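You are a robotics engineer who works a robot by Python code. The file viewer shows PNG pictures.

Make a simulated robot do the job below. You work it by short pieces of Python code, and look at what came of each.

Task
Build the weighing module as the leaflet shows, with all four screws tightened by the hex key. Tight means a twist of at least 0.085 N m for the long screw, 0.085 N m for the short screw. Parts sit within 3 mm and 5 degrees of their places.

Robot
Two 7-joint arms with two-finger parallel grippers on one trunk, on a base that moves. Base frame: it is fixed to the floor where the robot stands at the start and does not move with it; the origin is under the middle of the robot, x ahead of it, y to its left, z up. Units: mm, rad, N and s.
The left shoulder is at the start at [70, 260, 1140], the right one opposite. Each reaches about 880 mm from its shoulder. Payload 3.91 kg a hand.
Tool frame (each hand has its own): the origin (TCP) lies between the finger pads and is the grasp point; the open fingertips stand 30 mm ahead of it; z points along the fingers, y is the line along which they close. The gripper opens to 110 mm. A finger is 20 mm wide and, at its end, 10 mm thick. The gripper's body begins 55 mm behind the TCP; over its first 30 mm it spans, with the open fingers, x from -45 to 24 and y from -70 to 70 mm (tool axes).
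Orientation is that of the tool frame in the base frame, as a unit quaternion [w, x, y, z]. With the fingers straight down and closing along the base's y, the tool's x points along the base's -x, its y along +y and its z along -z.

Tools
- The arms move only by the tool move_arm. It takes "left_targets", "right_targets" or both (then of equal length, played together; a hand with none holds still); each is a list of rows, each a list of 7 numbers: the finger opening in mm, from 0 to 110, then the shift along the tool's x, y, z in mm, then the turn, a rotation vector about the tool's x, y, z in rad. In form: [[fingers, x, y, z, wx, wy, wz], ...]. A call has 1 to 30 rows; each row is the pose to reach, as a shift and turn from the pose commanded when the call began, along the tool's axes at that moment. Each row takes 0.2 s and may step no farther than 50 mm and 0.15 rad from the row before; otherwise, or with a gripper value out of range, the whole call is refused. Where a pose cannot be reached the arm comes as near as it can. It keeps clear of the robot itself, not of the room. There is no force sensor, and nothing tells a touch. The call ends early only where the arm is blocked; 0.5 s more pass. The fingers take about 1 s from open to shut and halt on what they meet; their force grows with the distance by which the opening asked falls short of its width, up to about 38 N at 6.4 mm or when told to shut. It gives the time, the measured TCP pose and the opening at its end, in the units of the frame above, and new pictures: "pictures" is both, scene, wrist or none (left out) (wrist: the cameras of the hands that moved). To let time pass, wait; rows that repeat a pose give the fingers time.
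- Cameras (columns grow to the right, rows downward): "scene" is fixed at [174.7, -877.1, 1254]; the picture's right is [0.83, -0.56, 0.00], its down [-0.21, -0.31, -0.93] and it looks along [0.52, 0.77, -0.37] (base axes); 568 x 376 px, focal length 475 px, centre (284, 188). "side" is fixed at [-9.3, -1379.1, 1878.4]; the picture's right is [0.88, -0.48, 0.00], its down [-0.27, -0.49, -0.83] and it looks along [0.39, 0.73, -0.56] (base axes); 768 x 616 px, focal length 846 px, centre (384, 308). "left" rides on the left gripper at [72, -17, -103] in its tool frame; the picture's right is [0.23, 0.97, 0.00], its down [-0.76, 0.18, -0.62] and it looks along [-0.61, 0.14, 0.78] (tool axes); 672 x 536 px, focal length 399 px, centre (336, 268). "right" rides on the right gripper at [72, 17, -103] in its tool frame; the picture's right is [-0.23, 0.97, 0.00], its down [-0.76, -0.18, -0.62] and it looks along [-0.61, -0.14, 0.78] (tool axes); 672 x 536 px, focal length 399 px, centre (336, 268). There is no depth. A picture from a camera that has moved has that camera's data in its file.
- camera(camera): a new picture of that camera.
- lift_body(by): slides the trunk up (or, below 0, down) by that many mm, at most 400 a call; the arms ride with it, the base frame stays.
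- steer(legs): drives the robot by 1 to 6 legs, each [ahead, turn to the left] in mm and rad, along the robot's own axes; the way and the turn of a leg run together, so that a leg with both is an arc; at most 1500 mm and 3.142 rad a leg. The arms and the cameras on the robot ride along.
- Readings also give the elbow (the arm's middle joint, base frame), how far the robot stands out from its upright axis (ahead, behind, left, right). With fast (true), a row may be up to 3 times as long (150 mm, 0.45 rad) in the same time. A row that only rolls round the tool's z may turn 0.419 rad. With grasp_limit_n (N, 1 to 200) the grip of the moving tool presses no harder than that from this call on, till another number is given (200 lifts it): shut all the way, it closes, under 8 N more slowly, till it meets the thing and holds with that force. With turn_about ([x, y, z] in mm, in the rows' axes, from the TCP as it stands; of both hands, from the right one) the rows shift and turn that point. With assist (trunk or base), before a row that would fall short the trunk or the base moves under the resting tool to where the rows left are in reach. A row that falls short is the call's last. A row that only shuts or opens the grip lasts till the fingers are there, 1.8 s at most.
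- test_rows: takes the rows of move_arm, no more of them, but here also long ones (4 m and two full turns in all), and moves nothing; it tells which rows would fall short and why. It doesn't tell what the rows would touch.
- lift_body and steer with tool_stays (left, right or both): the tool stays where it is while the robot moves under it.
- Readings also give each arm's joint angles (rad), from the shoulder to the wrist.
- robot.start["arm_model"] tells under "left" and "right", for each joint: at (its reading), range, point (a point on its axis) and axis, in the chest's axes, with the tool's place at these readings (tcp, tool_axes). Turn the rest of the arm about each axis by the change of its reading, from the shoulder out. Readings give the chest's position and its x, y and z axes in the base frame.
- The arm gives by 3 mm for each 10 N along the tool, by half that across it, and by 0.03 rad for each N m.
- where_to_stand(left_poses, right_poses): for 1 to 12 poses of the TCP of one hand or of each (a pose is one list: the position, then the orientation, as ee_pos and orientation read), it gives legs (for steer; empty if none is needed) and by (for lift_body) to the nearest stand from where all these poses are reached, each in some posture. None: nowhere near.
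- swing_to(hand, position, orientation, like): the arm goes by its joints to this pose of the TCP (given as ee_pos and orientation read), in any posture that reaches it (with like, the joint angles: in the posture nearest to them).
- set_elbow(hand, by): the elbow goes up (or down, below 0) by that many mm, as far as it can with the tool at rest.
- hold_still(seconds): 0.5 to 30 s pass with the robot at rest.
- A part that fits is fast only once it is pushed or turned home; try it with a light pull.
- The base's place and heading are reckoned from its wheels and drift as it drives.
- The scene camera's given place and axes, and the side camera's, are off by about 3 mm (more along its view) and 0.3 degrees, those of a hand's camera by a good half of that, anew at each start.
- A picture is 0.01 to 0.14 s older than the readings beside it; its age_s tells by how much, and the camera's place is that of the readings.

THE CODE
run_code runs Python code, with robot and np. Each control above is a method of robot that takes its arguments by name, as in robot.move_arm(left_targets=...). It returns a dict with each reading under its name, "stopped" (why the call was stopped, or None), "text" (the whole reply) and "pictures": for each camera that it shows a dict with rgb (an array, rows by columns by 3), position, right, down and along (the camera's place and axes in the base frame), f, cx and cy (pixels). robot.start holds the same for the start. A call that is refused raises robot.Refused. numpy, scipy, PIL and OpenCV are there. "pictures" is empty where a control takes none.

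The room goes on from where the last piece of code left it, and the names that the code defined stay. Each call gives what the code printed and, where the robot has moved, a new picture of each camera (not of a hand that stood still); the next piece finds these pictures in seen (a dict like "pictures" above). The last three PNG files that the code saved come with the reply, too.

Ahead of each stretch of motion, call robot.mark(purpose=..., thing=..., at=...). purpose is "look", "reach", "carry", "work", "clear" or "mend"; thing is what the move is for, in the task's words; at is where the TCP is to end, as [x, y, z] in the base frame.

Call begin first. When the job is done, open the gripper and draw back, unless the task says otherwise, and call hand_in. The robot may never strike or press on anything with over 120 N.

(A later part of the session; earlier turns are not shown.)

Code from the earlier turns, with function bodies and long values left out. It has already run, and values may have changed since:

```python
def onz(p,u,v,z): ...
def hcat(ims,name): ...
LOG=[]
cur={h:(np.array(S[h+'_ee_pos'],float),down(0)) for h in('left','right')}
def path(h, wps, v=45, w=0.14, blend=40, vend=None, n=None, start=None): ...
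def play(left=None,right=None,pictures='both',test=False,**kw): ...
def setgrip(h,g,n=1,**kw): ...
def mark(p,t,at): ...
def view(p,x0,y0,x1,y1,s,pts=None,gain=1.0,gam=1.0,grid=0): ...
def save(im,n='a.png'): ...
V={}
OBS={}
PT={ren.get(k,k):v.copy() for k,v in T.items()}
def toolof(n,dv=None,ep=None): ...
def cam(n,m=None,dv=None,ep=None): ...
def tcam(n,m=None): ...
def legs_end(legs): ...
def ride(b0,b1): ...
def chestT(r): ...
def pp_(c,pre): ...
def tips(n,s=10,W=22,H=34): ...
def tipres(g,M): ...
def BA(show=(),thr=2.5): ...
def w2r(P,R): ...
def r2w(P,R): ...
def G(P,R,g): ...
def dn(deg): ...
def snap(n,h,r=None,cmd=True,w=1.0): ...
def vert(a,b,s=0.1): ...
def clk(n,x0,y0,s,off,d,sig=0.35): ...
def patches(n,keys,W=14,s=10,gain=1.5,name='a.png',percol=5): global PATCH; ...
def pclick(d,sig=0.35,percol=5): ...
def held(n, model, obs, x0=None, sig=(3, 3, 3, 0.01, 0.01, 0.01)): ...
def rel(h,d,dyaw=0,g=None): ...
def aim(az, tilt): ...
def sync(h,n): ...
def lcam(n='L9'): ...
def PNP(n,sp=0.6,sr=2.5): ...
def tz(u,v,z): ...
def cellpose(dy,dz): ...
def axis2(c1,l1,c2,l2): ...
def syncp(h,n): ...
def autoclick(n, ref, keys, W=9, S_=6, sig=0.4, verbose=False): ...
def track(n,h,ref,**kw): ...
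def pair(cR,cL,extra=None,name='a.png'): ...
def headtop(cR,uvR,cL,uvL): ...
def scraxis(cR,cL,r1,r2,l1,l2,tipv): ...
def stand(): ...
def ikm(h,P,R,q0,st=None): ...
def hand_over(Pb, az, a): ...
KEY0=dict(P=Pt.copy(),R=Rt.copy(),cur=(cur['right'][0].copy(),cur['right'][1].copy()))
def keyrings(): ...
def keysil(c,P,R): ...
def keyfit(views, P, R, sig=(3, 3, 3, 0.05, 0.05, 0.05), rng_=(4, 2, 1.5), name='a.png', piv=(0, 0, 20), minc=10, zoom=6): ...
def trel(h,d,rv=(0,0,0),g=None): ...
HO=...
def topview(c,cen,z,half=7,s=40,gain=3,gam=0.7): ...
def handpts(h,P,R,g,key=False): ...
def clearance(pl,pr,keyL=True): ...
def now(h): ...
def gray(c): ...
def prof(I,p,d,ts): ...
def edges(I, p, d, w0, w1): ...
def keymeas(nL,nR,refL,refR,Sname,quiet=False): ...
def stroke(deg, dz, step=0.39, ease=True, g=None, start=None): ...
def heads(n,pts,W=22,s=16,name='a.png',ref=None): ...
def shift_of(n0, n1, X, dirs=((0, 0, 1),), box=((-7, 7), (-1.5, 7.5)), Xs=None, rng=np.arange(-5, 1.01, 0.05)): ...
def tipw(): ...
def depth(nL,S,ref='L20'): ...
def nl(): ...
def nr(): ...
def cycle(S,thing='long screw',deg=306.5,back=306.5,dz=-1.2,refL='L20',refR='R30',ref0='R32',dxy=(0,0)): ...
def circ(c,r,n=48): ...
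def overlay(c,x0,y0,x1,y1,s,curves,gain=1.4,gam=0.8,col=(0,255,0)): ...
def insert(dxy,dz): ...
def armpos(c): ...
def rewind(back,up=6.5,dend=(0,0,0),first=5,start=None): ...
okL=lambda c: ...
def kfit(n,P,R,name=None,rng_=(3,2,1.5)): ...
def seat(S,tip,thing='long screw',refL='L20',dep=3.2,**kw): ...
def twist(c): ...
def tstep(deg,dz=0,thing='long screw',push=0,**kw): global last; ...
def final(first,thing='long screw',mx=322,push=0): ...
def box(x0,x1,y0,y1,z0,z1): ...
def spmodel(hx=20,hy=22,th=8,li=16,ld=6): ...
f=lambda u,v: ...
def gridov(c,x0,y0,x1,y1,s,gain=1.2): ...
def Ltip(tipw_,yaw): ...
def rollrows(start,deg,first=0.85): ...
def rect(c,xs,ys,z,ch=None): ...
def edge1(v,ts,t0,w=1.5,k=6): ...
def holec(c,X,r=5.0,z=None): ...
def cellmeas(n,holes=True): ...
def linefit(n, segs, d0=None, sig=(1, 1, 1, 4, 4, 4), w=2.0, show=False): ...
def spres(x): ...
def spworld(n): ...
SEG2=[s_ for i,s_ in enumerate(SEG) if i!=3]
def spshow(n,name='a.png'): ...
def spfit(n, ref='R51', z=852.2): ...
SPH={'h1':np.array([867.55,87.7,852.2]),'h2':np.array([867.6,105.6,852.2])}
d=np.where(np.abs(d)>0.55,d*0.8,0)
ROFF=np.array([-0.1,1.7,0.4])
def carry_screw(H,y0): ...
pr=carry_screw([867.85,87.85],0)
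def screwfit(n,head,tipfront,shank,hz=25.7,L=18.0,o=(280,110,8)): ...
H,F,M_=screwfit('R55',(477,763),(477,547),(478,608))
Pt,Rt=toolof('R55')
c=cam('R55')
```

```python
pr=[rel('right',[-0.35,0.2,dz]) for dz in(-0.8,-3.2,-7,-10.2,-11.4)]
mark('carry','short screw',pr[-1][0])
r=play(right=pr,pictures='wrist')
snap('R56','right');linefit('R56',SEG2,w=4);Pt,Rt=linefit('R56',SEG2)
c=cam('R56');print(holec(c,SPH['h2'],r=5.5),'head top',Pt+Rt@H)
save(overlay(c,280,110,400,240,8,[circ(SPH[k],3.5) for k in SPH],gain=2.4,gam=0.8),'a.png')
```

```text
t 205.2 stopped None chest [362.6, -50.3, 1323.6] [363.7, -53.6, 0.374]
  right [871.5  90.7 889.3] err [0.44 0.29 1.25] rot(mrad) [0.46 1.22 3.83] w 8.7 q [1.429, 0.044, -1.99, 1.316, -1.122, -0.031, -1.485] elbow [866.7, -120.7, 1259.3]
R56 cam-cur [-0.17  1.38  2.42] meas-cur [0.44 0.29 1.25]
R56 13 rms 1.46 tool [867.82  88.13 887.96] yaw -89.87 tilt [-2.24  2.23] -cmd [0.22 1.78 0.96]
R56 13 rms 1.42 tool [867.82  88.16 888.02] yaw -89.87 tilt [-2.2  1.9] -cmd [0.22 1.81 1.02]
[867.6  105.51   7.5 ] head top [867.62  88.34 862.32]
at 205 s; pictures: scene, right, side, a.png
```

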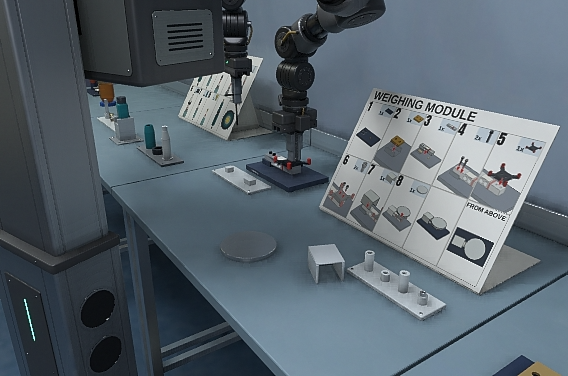

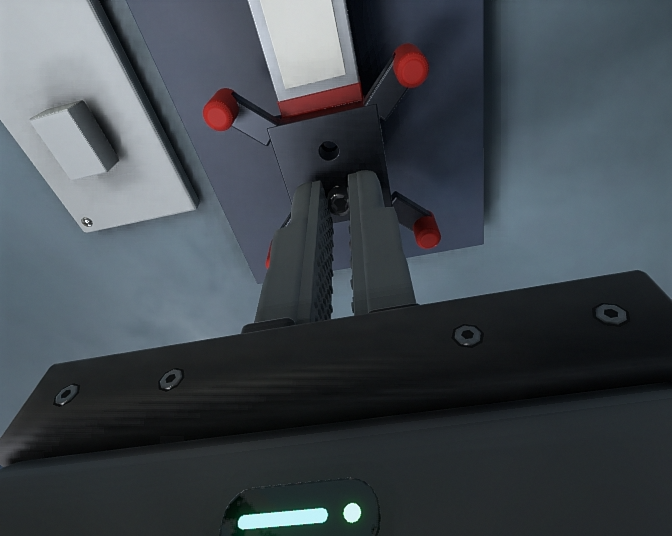

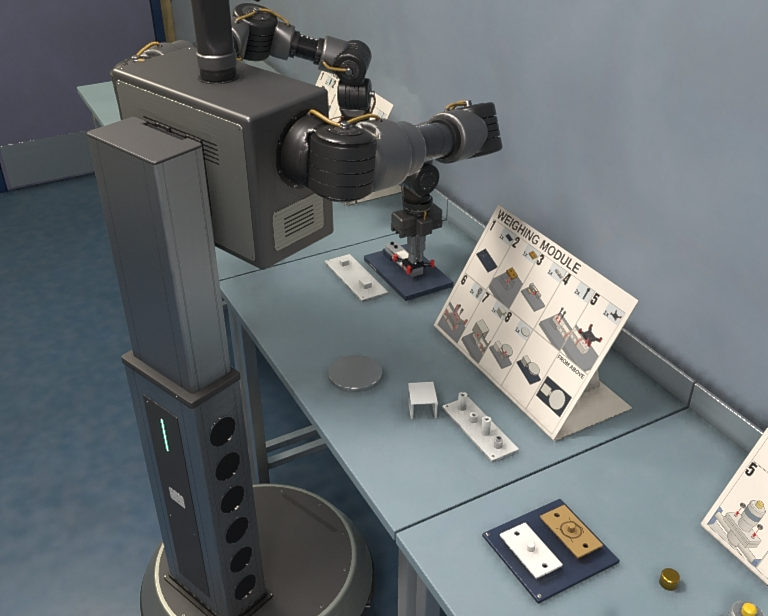

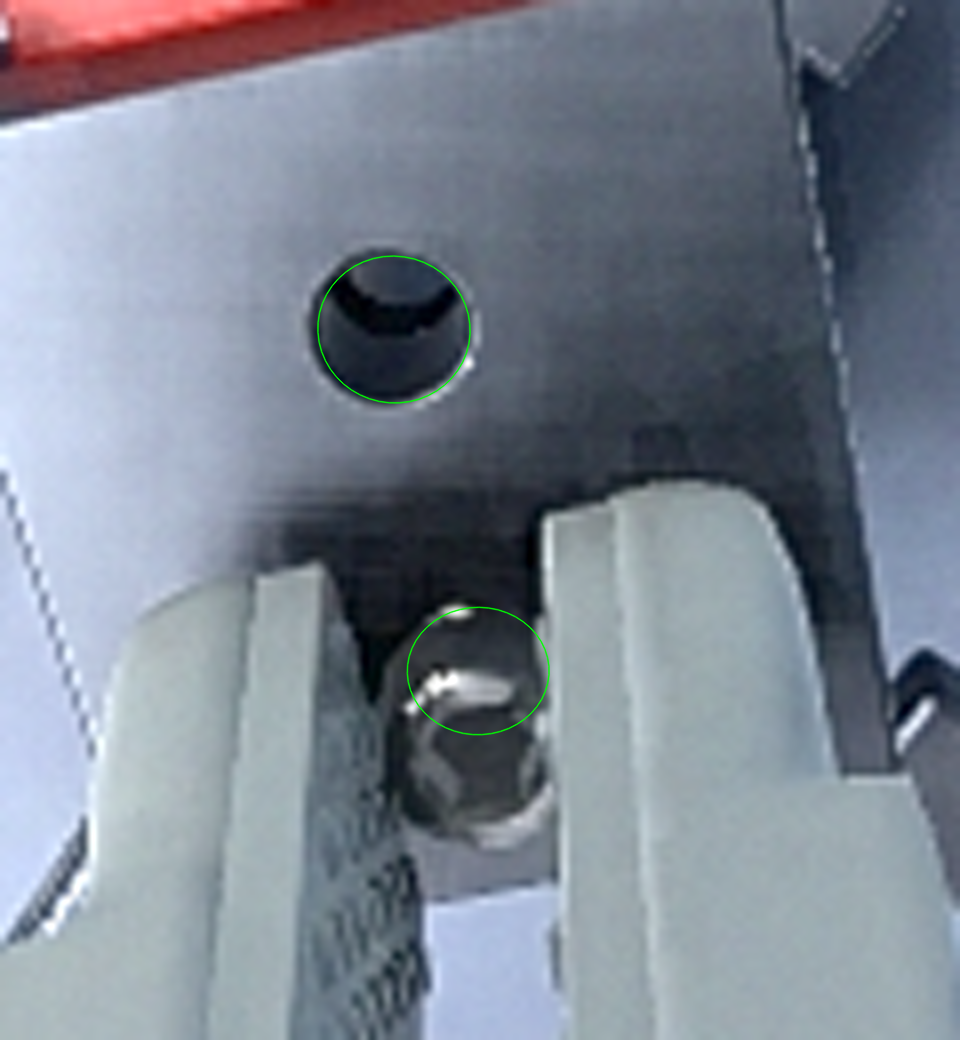

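```python
mark('clear','short screw',cur['right'][0])
r=setgrip('right',22,pictures='wrist')
snap('R57','right');linefit('R57',SEG2,w=4);Pt,Rt=linefit('R57',SEG2)
c=cam('R57');print(holec(c,SPH['h2'],r=5.5))
save(overlay(c,290,130,390,230,9,[circ([868.13,88.0,z],5) for z in(862.2,856.2)],gain=2.6,gam=0.8),'a.png')
```

```text
t 205.7 stopped None chest [363.3, -50.3, 1323.4] [363.7, -53.7, 0.374]
  right [868.7  90.4 886.3] err [-2.36 -0.01 -1.75] rot(mrad) [0.46 1.22 3.83] w 22.0 q [1.426, 0.044, -1.991, 1.316, -1.121, -0.035, -1.487] elbow [864.2, -120.9, 1256.2]
R57 cam-cur [ 0.46  1.33 -0.3 ] meas-cur [-2.36 -0.01 -1.75]
R57 15 rms 1.26 tool [867.68  87.24 885.73] yaw -89.77 tilt [-1.64  2.82] -cmd [ 0.08  0.89 -1.27]
R57 15 rms 1.26 tool [867.68  87.25 885.72] yaw -89.77 tilt [-1.68  2.86] -cmd [ 0.08  0.9  -1.28]
[867.63 105.45   7.53]
at 206 s; pictures: scene, right, side, a.png
```

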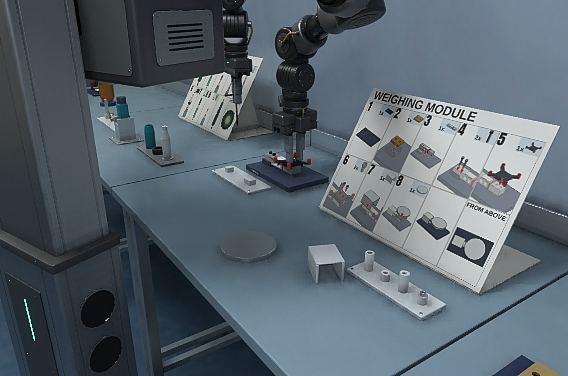

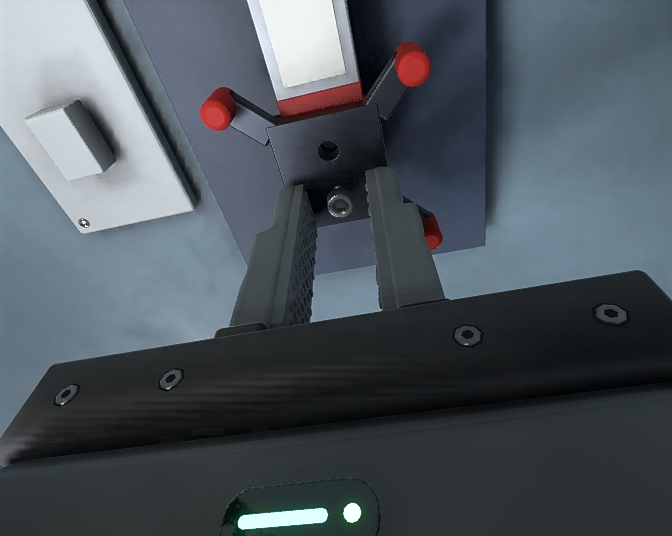

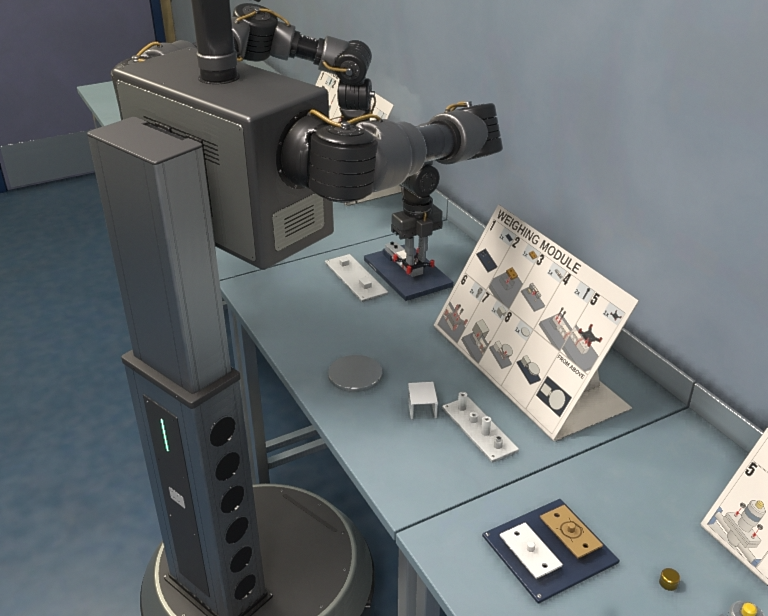

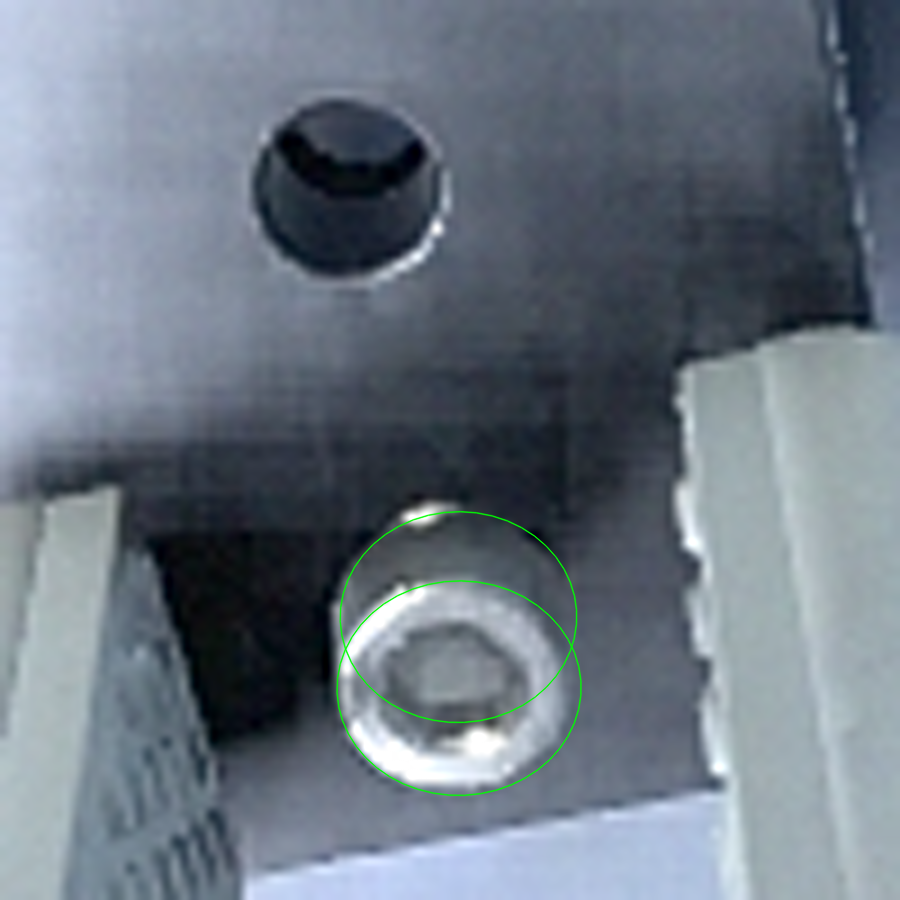

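```python
T2=np.array([712.0,-479.7,853.2])
pr=path('right',[G([867.6,86,920],dn(-90),24),G([775,5,922],dn(-90),24),G([714,-250,912],dn(-90),24),G(T2+[0,0,48],dn(-90),24),G(T2+[0,0,3],dn(-90),24)],v=45,blend=30)+[G(T2,dn(-90),24)]
print(len(pr),np.round([r2w(p,R)[0] for p,R,g in pr],0).astype(int).tolist())
mark('reach','short screw',pr[-1][0])
r=play(right=pr,pictures='wrist')
snap('R58','right');c=cam('R58')
cs=[]
for k in('short1','short2'):
    x,y,z=PT[k];cs+=[circ([x,y,z],5),circ([x,y,z-6],8)]
cs+=[circ(PT['sl2'],8),circ(PT['rack hole'],3)]
save(overlay(c,220,0,440,300,3.6,cs,gain=1.5,gam=0.9),'a.png')
```

```text
18 [[867, 86, 911], [841, 62, 921], [807, 33, 921], [776, 2, 922], [765, -39, 920], [754, -82, 919], [744, -126, 917], [733, -169, 915], [723, -213, 913], [714, -257, 912], [714, -301, 910], [713, -346, 907], [713, -388, 905], [712, -433, 903], [712, -475, 899], [712, -480, 870], [712, -480, 856], [712, -480, 853]]
t 209.8 stopped None chest [363.7, -50.1, 1323.2] [363.7, -53.7, 0.374]
  right [ 719.1 -474.7  853.9] err [-0.6   2.06  0.16] rot(mrad) [-0.96  2.63  1.  ] w 24.0 q [1.124, 1.609, -2.162, 2.094, -0.593, -0.426, -2.531] elbow [662.0, -617.1, 1302.6]
R58 cam-cur [-0.49  1.99  1.66] meas-cur [-0.6   2.06  0.16]
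at 210 s; pictures: scene, right, side, a.png
```

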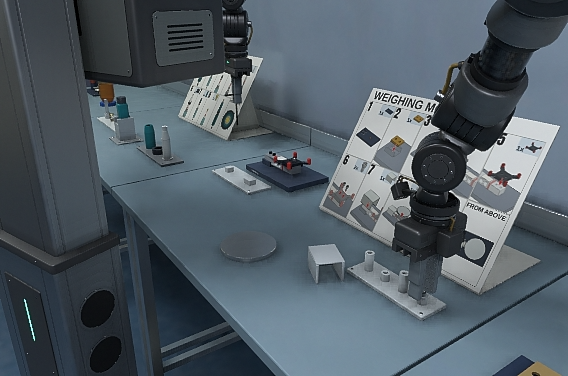

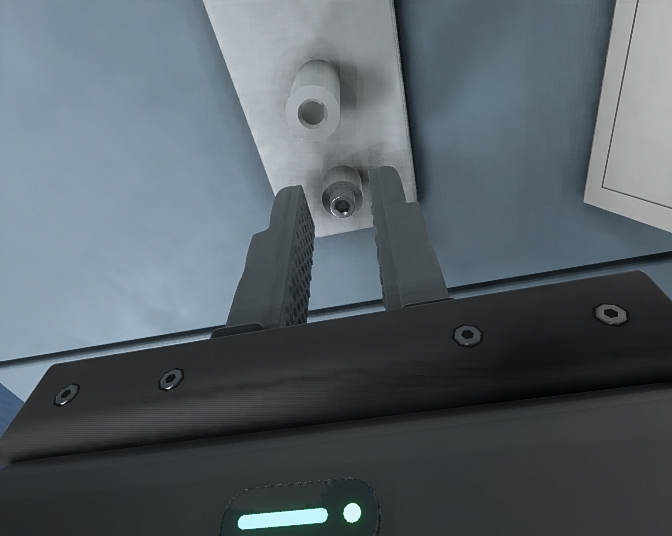

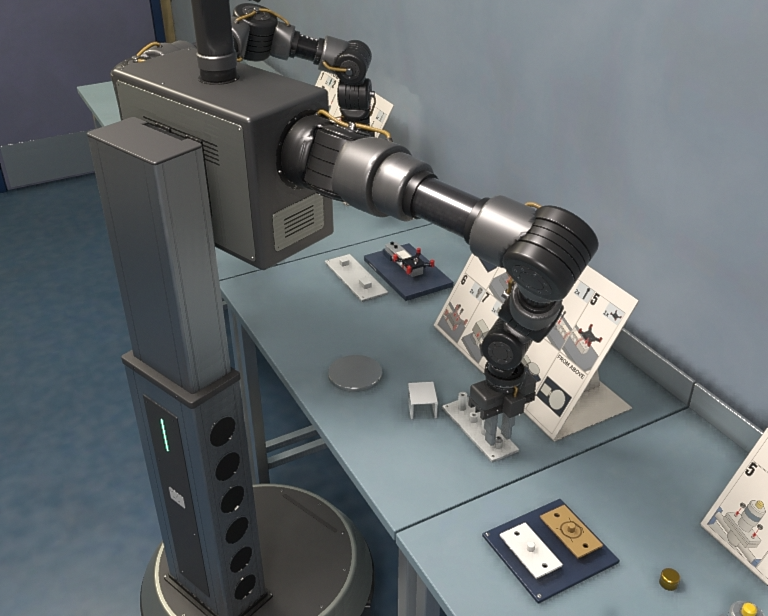

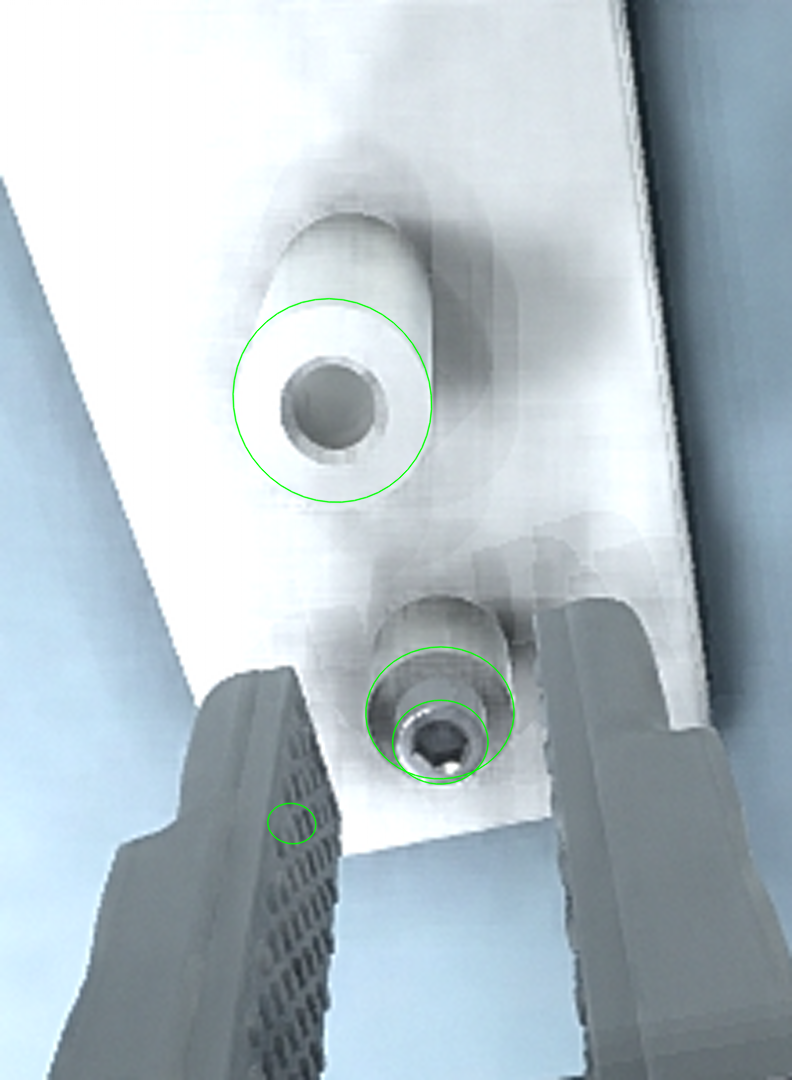

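```python
for k,(u,v) in {'short2':(440,743),'sl2':(333,410)}.items(): OBS[('R58',k)]=(220+u/3.6,v/3.6,0.5)
Pt,Rt=PNP('R58',0.8,3)
d=PT['short2']+[0,0,25.6]-(Pt+Rt@[0,0,25]+[0,0,25]);print(d)
d=np.where(np.abs(d)>0.55,d*0.8,0)
mark('reach','short screw',cur['right'][0])
r=play(right=([rel('right',d,g=17)] if d.any() else [])+[rel('right',d,g=0)],pictures='wrist')
snap('R59','right');save(view(cam('R59'),290,150,390,250,8,None,gain=1.6,gam=0.9),'a.png')
```

```text
R58 tool [ 711.75 -477.89  854.29] yaw -89.97 tilt [-1.84 -1.24] | -cmd [-0.25  1.81  1.09] [-1.24  1.84  0.53] maxres 0.8
[ 0.53 -1.44 -1.45]
t 210.5 stopped None chest [363.8, -50.0, 1323.2] [363.7, -53.6, 0.374]
  right [ 720.6 -476.2  854. ] err [0.89 1.71 1.42] rot(mrad) [-0.96  2.63  1.  ] w 8.9 q [1.124, 1.611, -2.161, 2.089, -0.593, -0.421, -2.534] elbow [662.0, -617.1, 1302.6]
R59 cam-cur [-0.24  2.83  1.7 ] meas-cur [0.89 1.71 1.42]
at 211 s; pictures: scene, right, side, a.png
```

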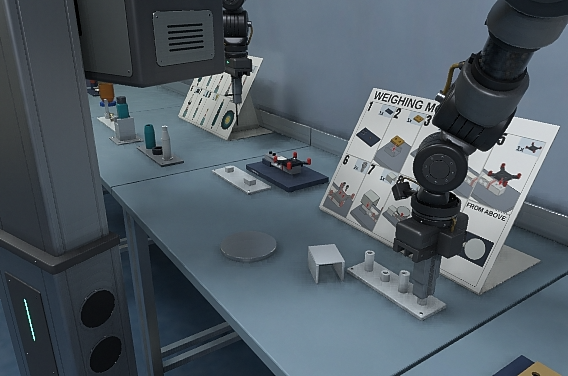

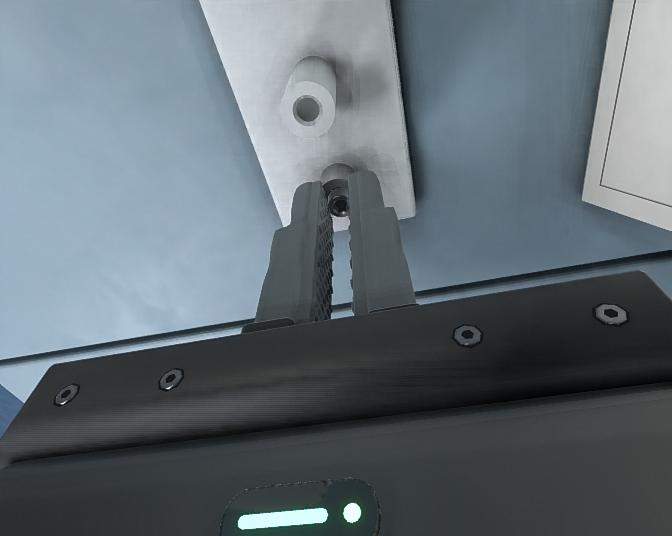

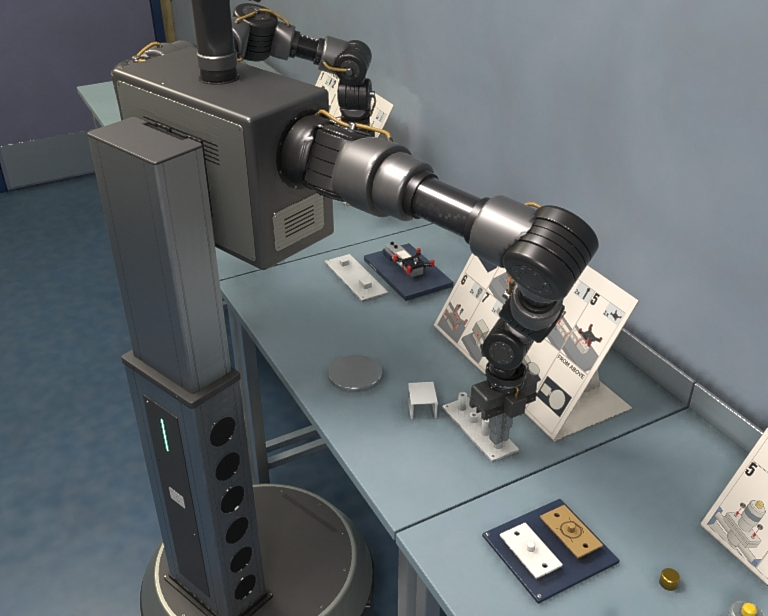

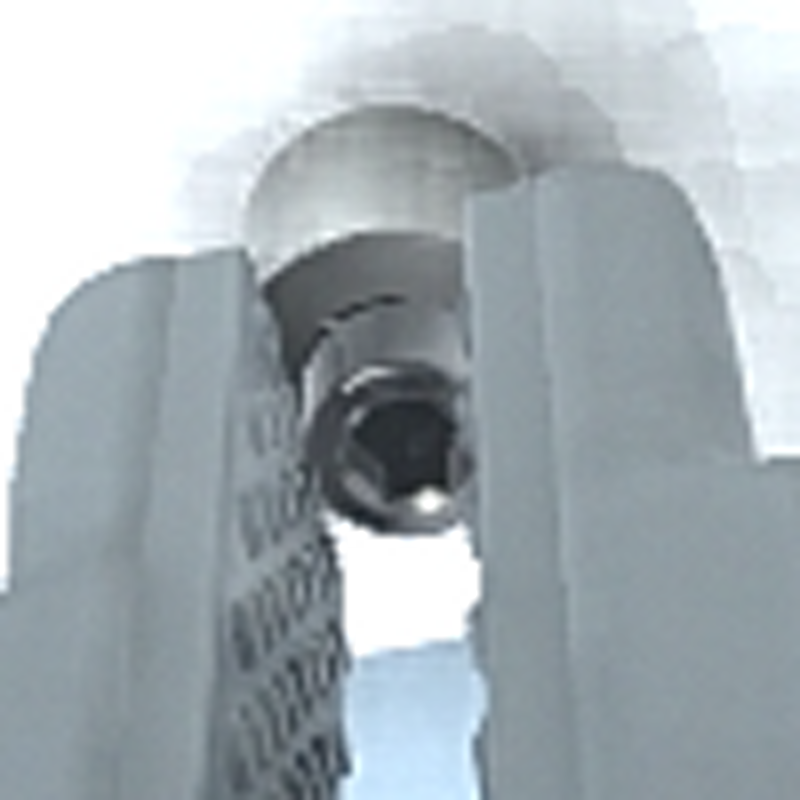

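```python
ROFF=np.array([0.3,1.4,0.2])
pr=carry_screw([867.95,105.85],0)
print(len(pr),np.round([r2w(p,R)[0] for p,R,g in pr],0).astype(int).tolist(),min(clearance([now('left')],pr)))
mark('carry','short screw',pr[-1][0])
r=play(right=pr,pictures='wrist')
snap('R60','right');linefit('R60',SEG2,w=4);linefit('R60',SEG2)
c=cam('R60');save(overlay(c,280,110,400,240,8,[circ(SPH['h2'],3.5)],gain=2.4,gam=0.8),'a.png')
```

```text
21 [[712, -481, 859], [712, -481, 874], [712, -481, 898], [713, -457, 916], [714, -415, 918], [715, -374, 919], [716, -333, 921], [717, -291, 923], [718, -250, 924], [724, -209, 925], [734, -169, 926], [745, -128, 926], [756, -88, 927], [767, -46, 927], [778, -5, 928], [796, 31, 928], [825, 61, 926], [854, 90, 925], [868, 104, 914], [868, 104, 901], [868, 104, 899]] 74
t 215.2 stopped None chest [361.6, -49.5, 1325.3] [363.7, -53.6, 0.374]
  right [870.  110.7 899.4] err [-0.98  2.2  -0.27] rot(mrad) [-0.96  2.63  1.  ] w 8.8 q [1.457, -0.01, -2.016, 1.269, -1.112, 0.021, -1.47] elbow [860.1, -99.6, 1267.4]
R60 cam-cur [-0.71  3.37  1.18] meas-cur [-0.98  2.2  -0.27]
R60 16 rms 0.42 tool [867.49 106.92 898.67] yaw -89.85 tilt [-2.98  1.78] -cmd [-0.16  2.47  0.07]
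R60 16 rms 0.41 tool [867.49 106.91 898.66] yaw -89.83 tilt [-2.9   1.86] -cmd [-0.16  2.46  0.06]
at 215 s; pictures: scene, right, side, a.png
```

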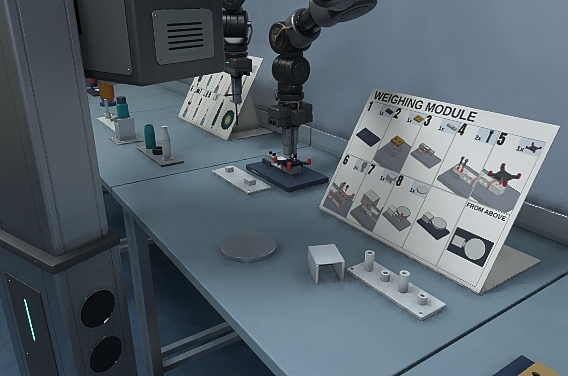

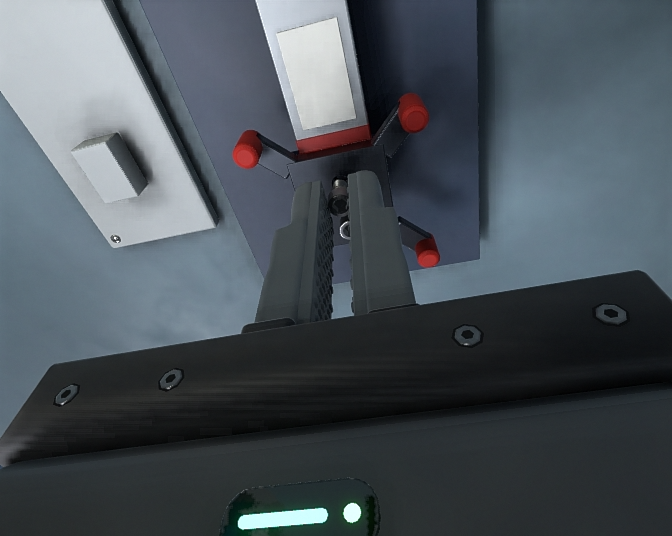

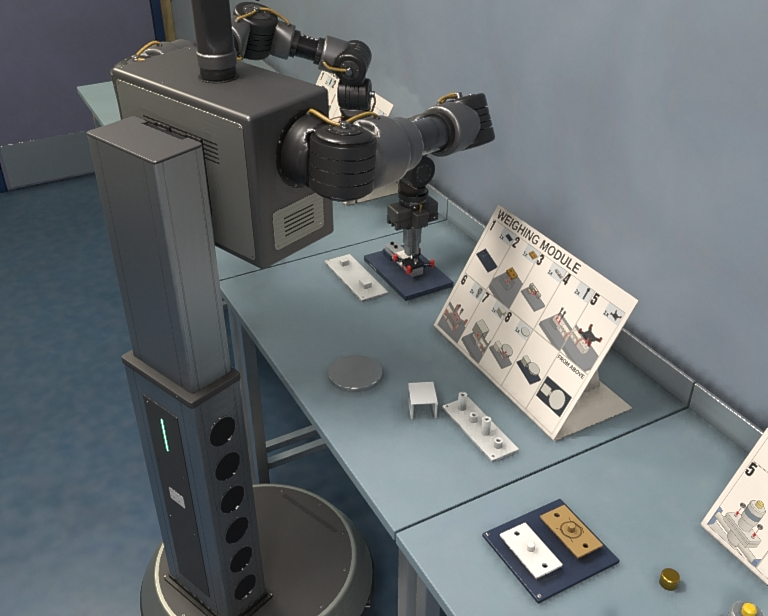

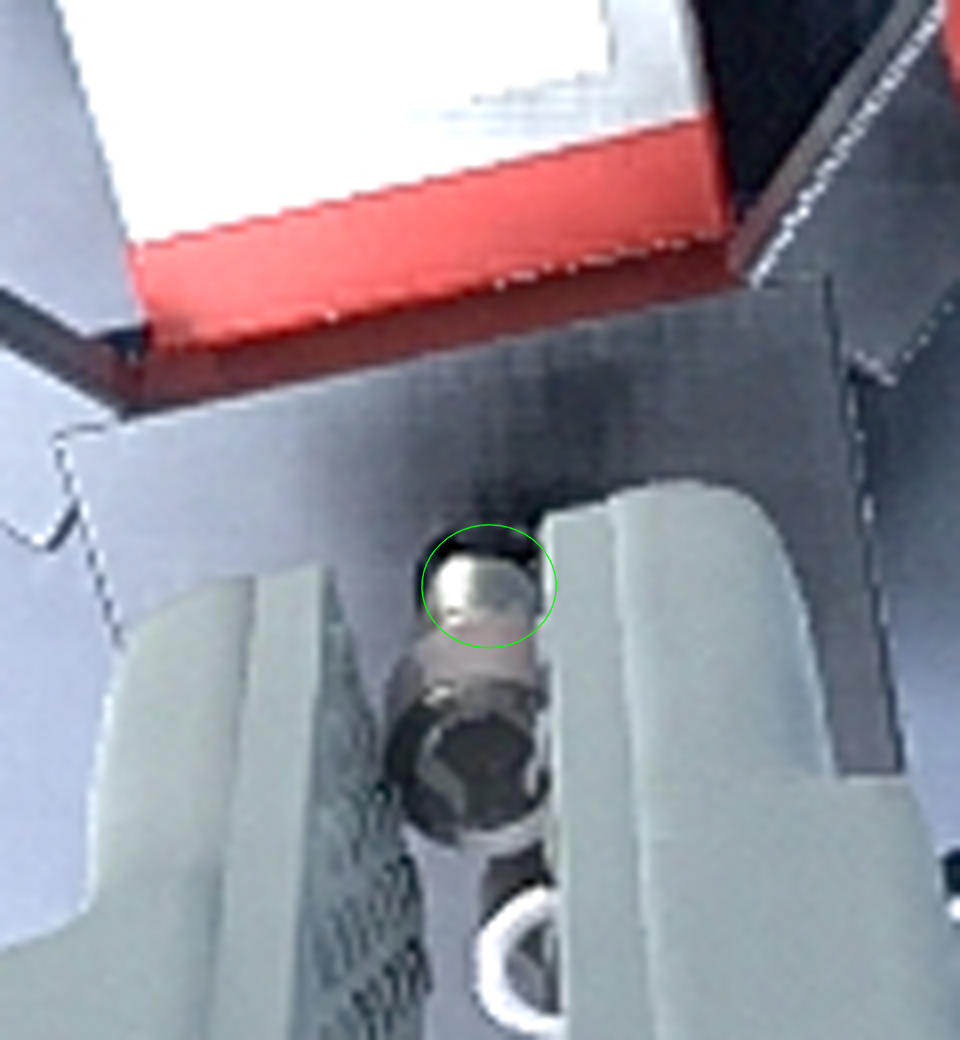

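```python
H,F,M_=screwfit('R60',(477,766),(482,556),(483,610))
Pt,Rt=toolof('R60');print('head w',Pt+Rt@H,'shank',Pt+Rt@M_,'front',Pt+Rt@F)
tipxy=0.5*((Pt+Rt@(H+[0,0,18]))+(Pt+Rt@F-[0,2.2,0]));d=np.array([867.95,105.85])-tipxy[:2];print(tipxy,d)
pr=[rel('right',[d[0]*0.75,d[1]*0.75,dz]) for dz in(-0.6,-3.2,-7,-9.6,-10.6)]
mark('carry','short screw',pr[-1][0])
r=play(right=pr,pictures='wrist')
snap('R61','right');linefit('R61',SEG2,w=4);Pt,Rt=linefit('R61',SEG2)
c=cam('R61');print('head top',Pt+Rt@H)
save(overlay(c,280,130,400,260,7,[circ([868.13,106,862.2],5),circ([868.13,88,862.2],5)],gain=2.4,gam=0.8),'a.png')
```

```text
head [-0.03 -0.18 25.7 ] tip front [ 1.73  0.55 43.7 ] shank [ 0.76  0.36 39.7 ]
head w [867.24 106.93 872.96] shank [867.74 107.75 858.96] front [867.91 108.72 854.96]
[867.55 106.74 854.96] [ 0.4  -0.89]
t 216.4 stopped None chest [362.6, -49.2, 1325.0] [363.7, -53.6, 0.374]
  right [870.9 109.5 890.8] err [-0.38  1.66  1.73] rot(mrad) [0.46 1.22 2.4 ] w 8.7 q [1.44, -0.012, -2.026, 1.251, -1.098, 0.016, -1.482] elbow [860.0, -99.7, 1264.5]
R61 cam-cur [0.15 3.09 1.64] meas-cur [-0.38  1.66  1.73]
R61 16 rms 0.53 tool [867.94 105.9  889.38] yaw -89.7 tilt [-2.5   1.97] -cmd [-0.02  2.12  1.38]
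R61 16 rms 0.5 tool [867.95 105.9  889.36] yaw -89.69 tilt [-2.82  2.  ] -cmd [0.   2.12 1.36]
head top [867.7  105.92 863.66]
at 216 s; pictures: scene, right, side, a.png
```

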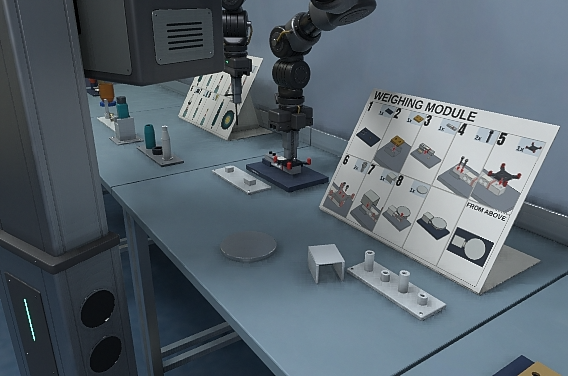

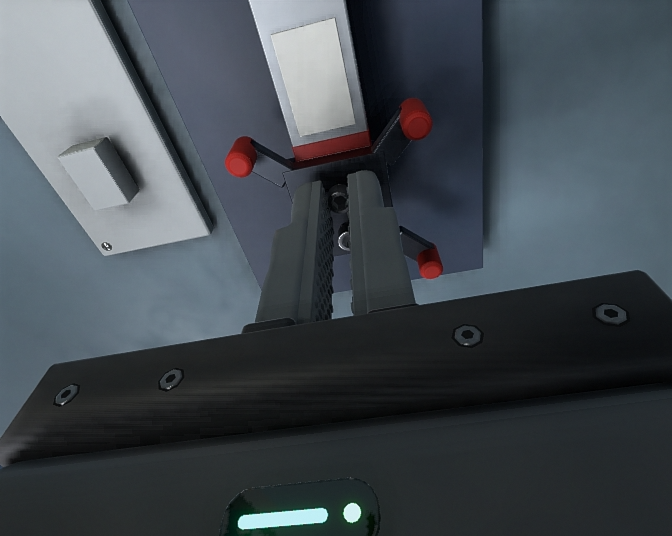

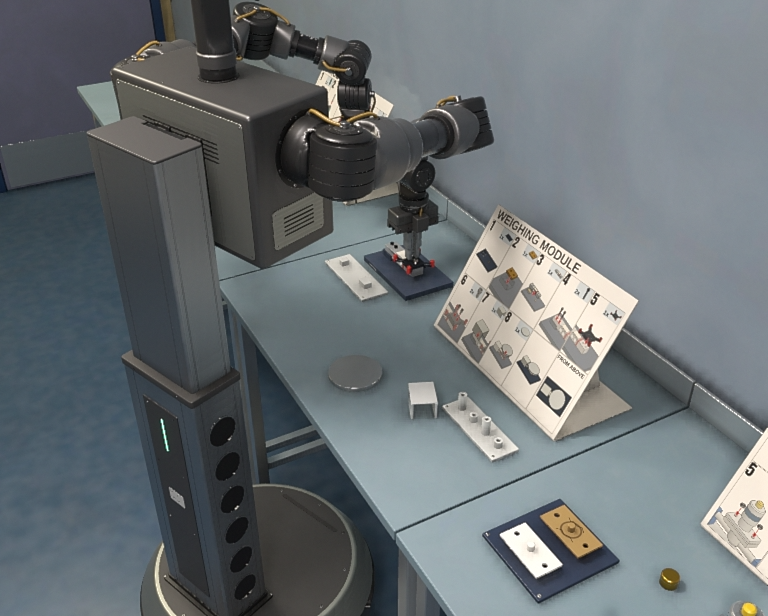

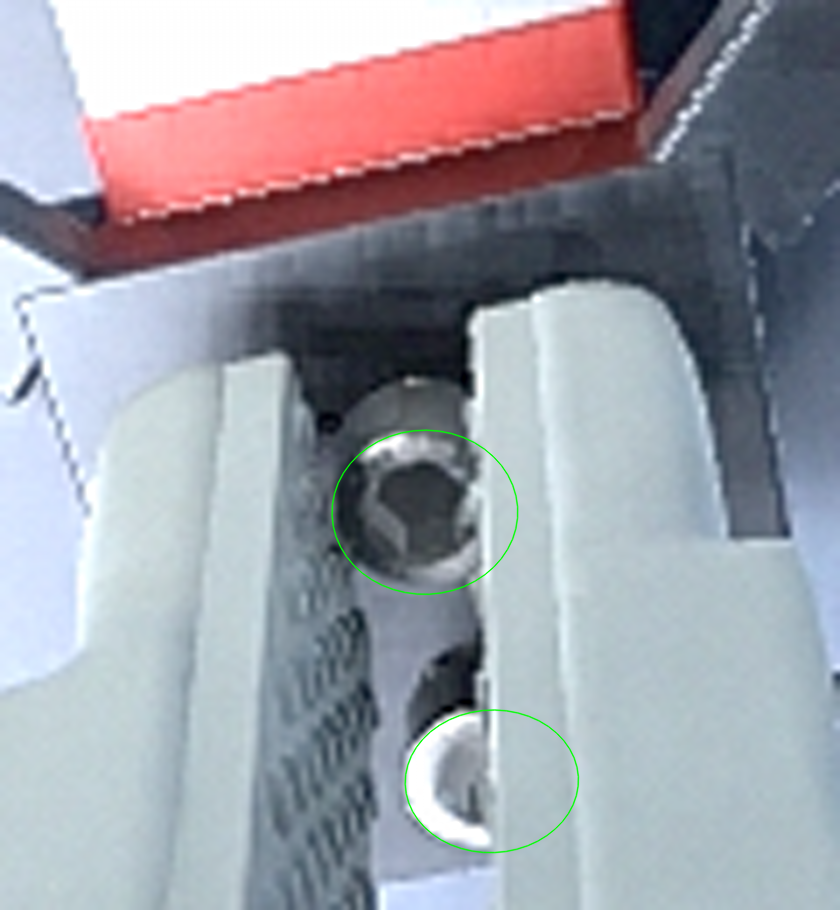

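```python
mark('clear','short screw',cur['right'][0])
r=setgrip('right',26,pictures='wrist')
snap('R62','right');linefit('R62',SEG2,w=4);Pt,Rt=linefit('R62',SEG2)
c=cam('R62')
save(overlay(c,300,170,390,270,9,[circ([868.13,y,z],5) for z in(862.2,856.2) for y in(88,106)],gain=2.2,gam=0.8),'a.png')
hcat([topview(c,[868.0,106.0],862.2),topview(c,[868.0,88.0],862.2),topview(cam('R57'),[868.0,88.0],862.2)],'b.png')
```

```text
t 217.1 stopped None chest [364.4, -48.3, 1325.9] [363.7, -53.6, 0.374]
  right [871.  108.9 888. ] err [-0.28  1.06 -1.07] rot(mrad) [-0.96  2.63  2.41] w 25.4 q [1.438, -0.01, -2.028, 1.251, -1.094, 0.014, -1.484] elbow [859.6, -99.7, 1259.9]
R62 cam-cur [-0.62  0.53  0.19] meas-cur [-0.28  1.06 -1.07]
R62 18 rms 0.28 tool [868.25 104.68 887.29] yaw -89.73 tilt [-2.18  2.59] -cmd [ 0.29  0.89 -0.71]
R62 18 rms 0.25 tool [868.26 104.68 887.31] yaw -89.73 tilt [-2.1   2.62] -cmd [ 0.31  0.9  -0.69]
at 217 s; pictures: scene, right, side, a.png, b.png
```

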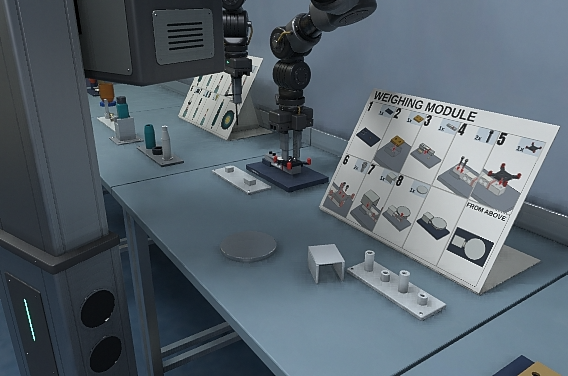

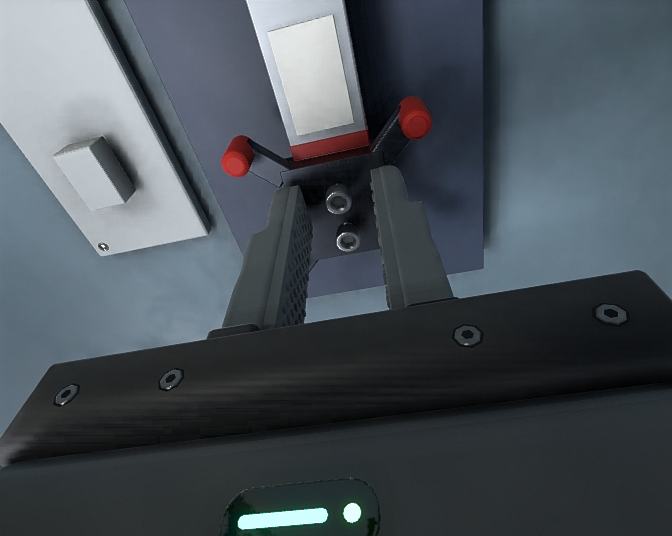

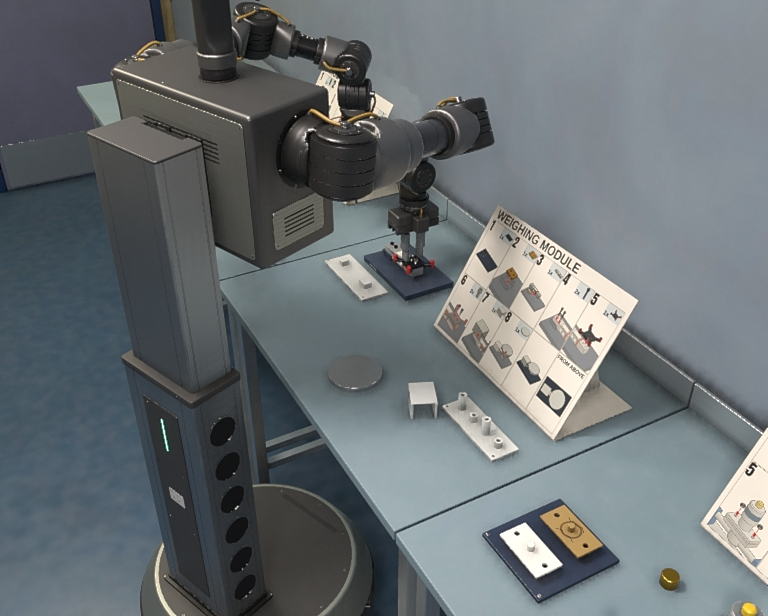

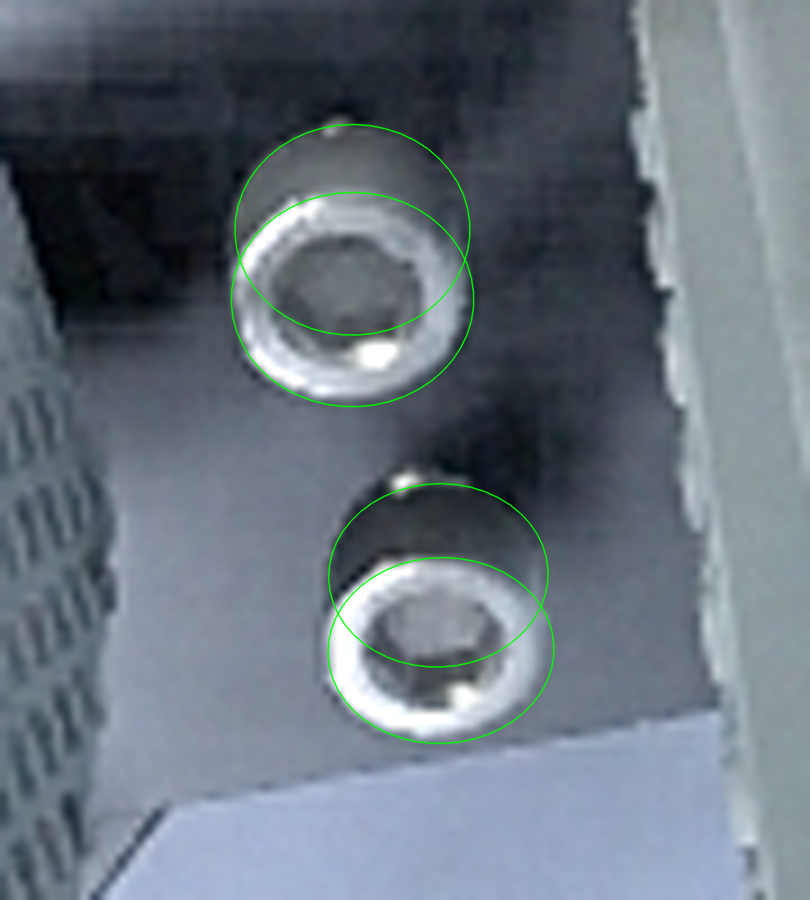

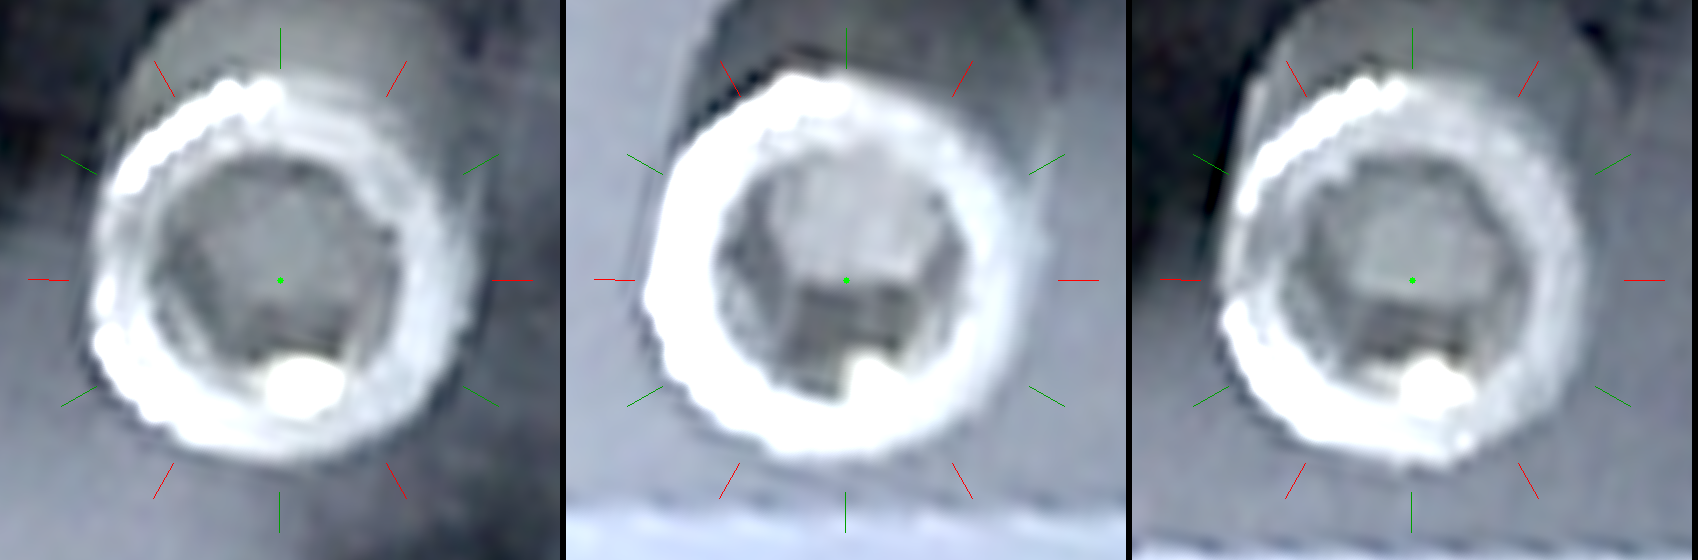

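```python
for h in HO:
    try:
        P,R=r2w(*HO[h][:2]);print(h,P,'x',R[:,0],'y',R[:,1],'z',R[:,2])
    except Exception as e: print(h,type(HO[h]))
print({k:(np.round(r2w(*v[:2])[0],1) if isinstance(v,tuple) else v) for k,v in KEY0.items()})
for n in('R25','R26','R27','R28','R29','L17','L18','L19'):
    P,R=toolof(n);rr=[r_ for r_ in LOG if V[n]['h'] in r_['pictures'] and r_['pictures'][V[n]['h']] is V[n]['p']]
    print(n,P,'z',R[:,2],'x',R[:,0],[(r_['time'],r_[V[n]['h']+'_gripper_width'],r_[V[n]['h']+'_joint angles']) for r_ in rr])
hcat([view(cam(n),136,0,536,400,1.2,None,gain=1.6,gam=0.85) for n in('R26','R28','L18','L19')],'a.png')
```

```text
left [ 760.67   92.63 1001.19] x [-0.99 -0.17 -0.  ] y [-0.11  0.7  -0.71] z [ 0.12 -0.7  -0.71]
right [770.25  32.47 980.63] x [-0.12  0.7   0.71] y [0.98 0.17 0.  ] z [-0.12  0.7  -0.71]
{'P': array([549.72,   5.52, 850.32]), 'R': array([[-1.  ,  0.07,  0.  ],
       [ 0.07,  1.  , -0.  ],
       [-0.  , -0.  , -1.  ]]), 'cur': array([550.3,   3.6, 850.4]), 'grasp': array([550.2,   2.6, 827.2])}
R25 [549.49   4.32 829.79] z [ 0. -0. -1.] x [-1.    0.07 -0.  ] [(77.2, 16.1, [1.161, -0.265, -2.239, 2.023, -1.239, -0.592, -1.957])]
R26 [550.18   3.55 829.65] z [ 0. -0. -1.] x [-1.    0.07 -0.  ] [(78.2, 4.7, [1.161, -0.265, -2.239, 2.023, -1.239, -0.592, -1.957])]
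R27 [770.75  33.52 980.21] z [-0.12  0.7  -0.71] x [-0.12  0.7   0.71] [(82.4, 4.7, [1.176, 0.719, -1.676, 2.142, -0.571, -0.325, -1.88])]
R28 [770.87  33.46 980.22] z [-0.12  0.7  -0.71] x [-0.12  0.7   0.71] []
R29 [775.18  12.55 994.05] z [-0.12  0.7  -0.7 ] x [-0.12  0.69  0.71] [(86.6, 50.7, [1.199, 0.785, -1.665, 2.187, -0.59, -0.293, -1.873])]
L17 [ 753.88  125.7  1036.49] z [ 0.12 -0.7  -0.71] x [-0.99 -0.17  0.  ] [(82.4, 29.9, [1.422, 0.546, -1.723, 1.974, -0.679, 0.091, 2.754])]
L18 [ 761.32   93.21 1002.11] z [ 0.12 -0.7  -0.71] x [-0.99 -0.17  0.  ] [(83.7, 15.7, [1.361, 0.454, -1.756, 1.904, -0.635, 0.031, 2.726])]
L19 [ 761.37   93.09 1001.66] z [ 0.12 -0.7  -0.71] x [-0.99 -0.17  0.  ] []
at 217 s; pictures: a.png
```

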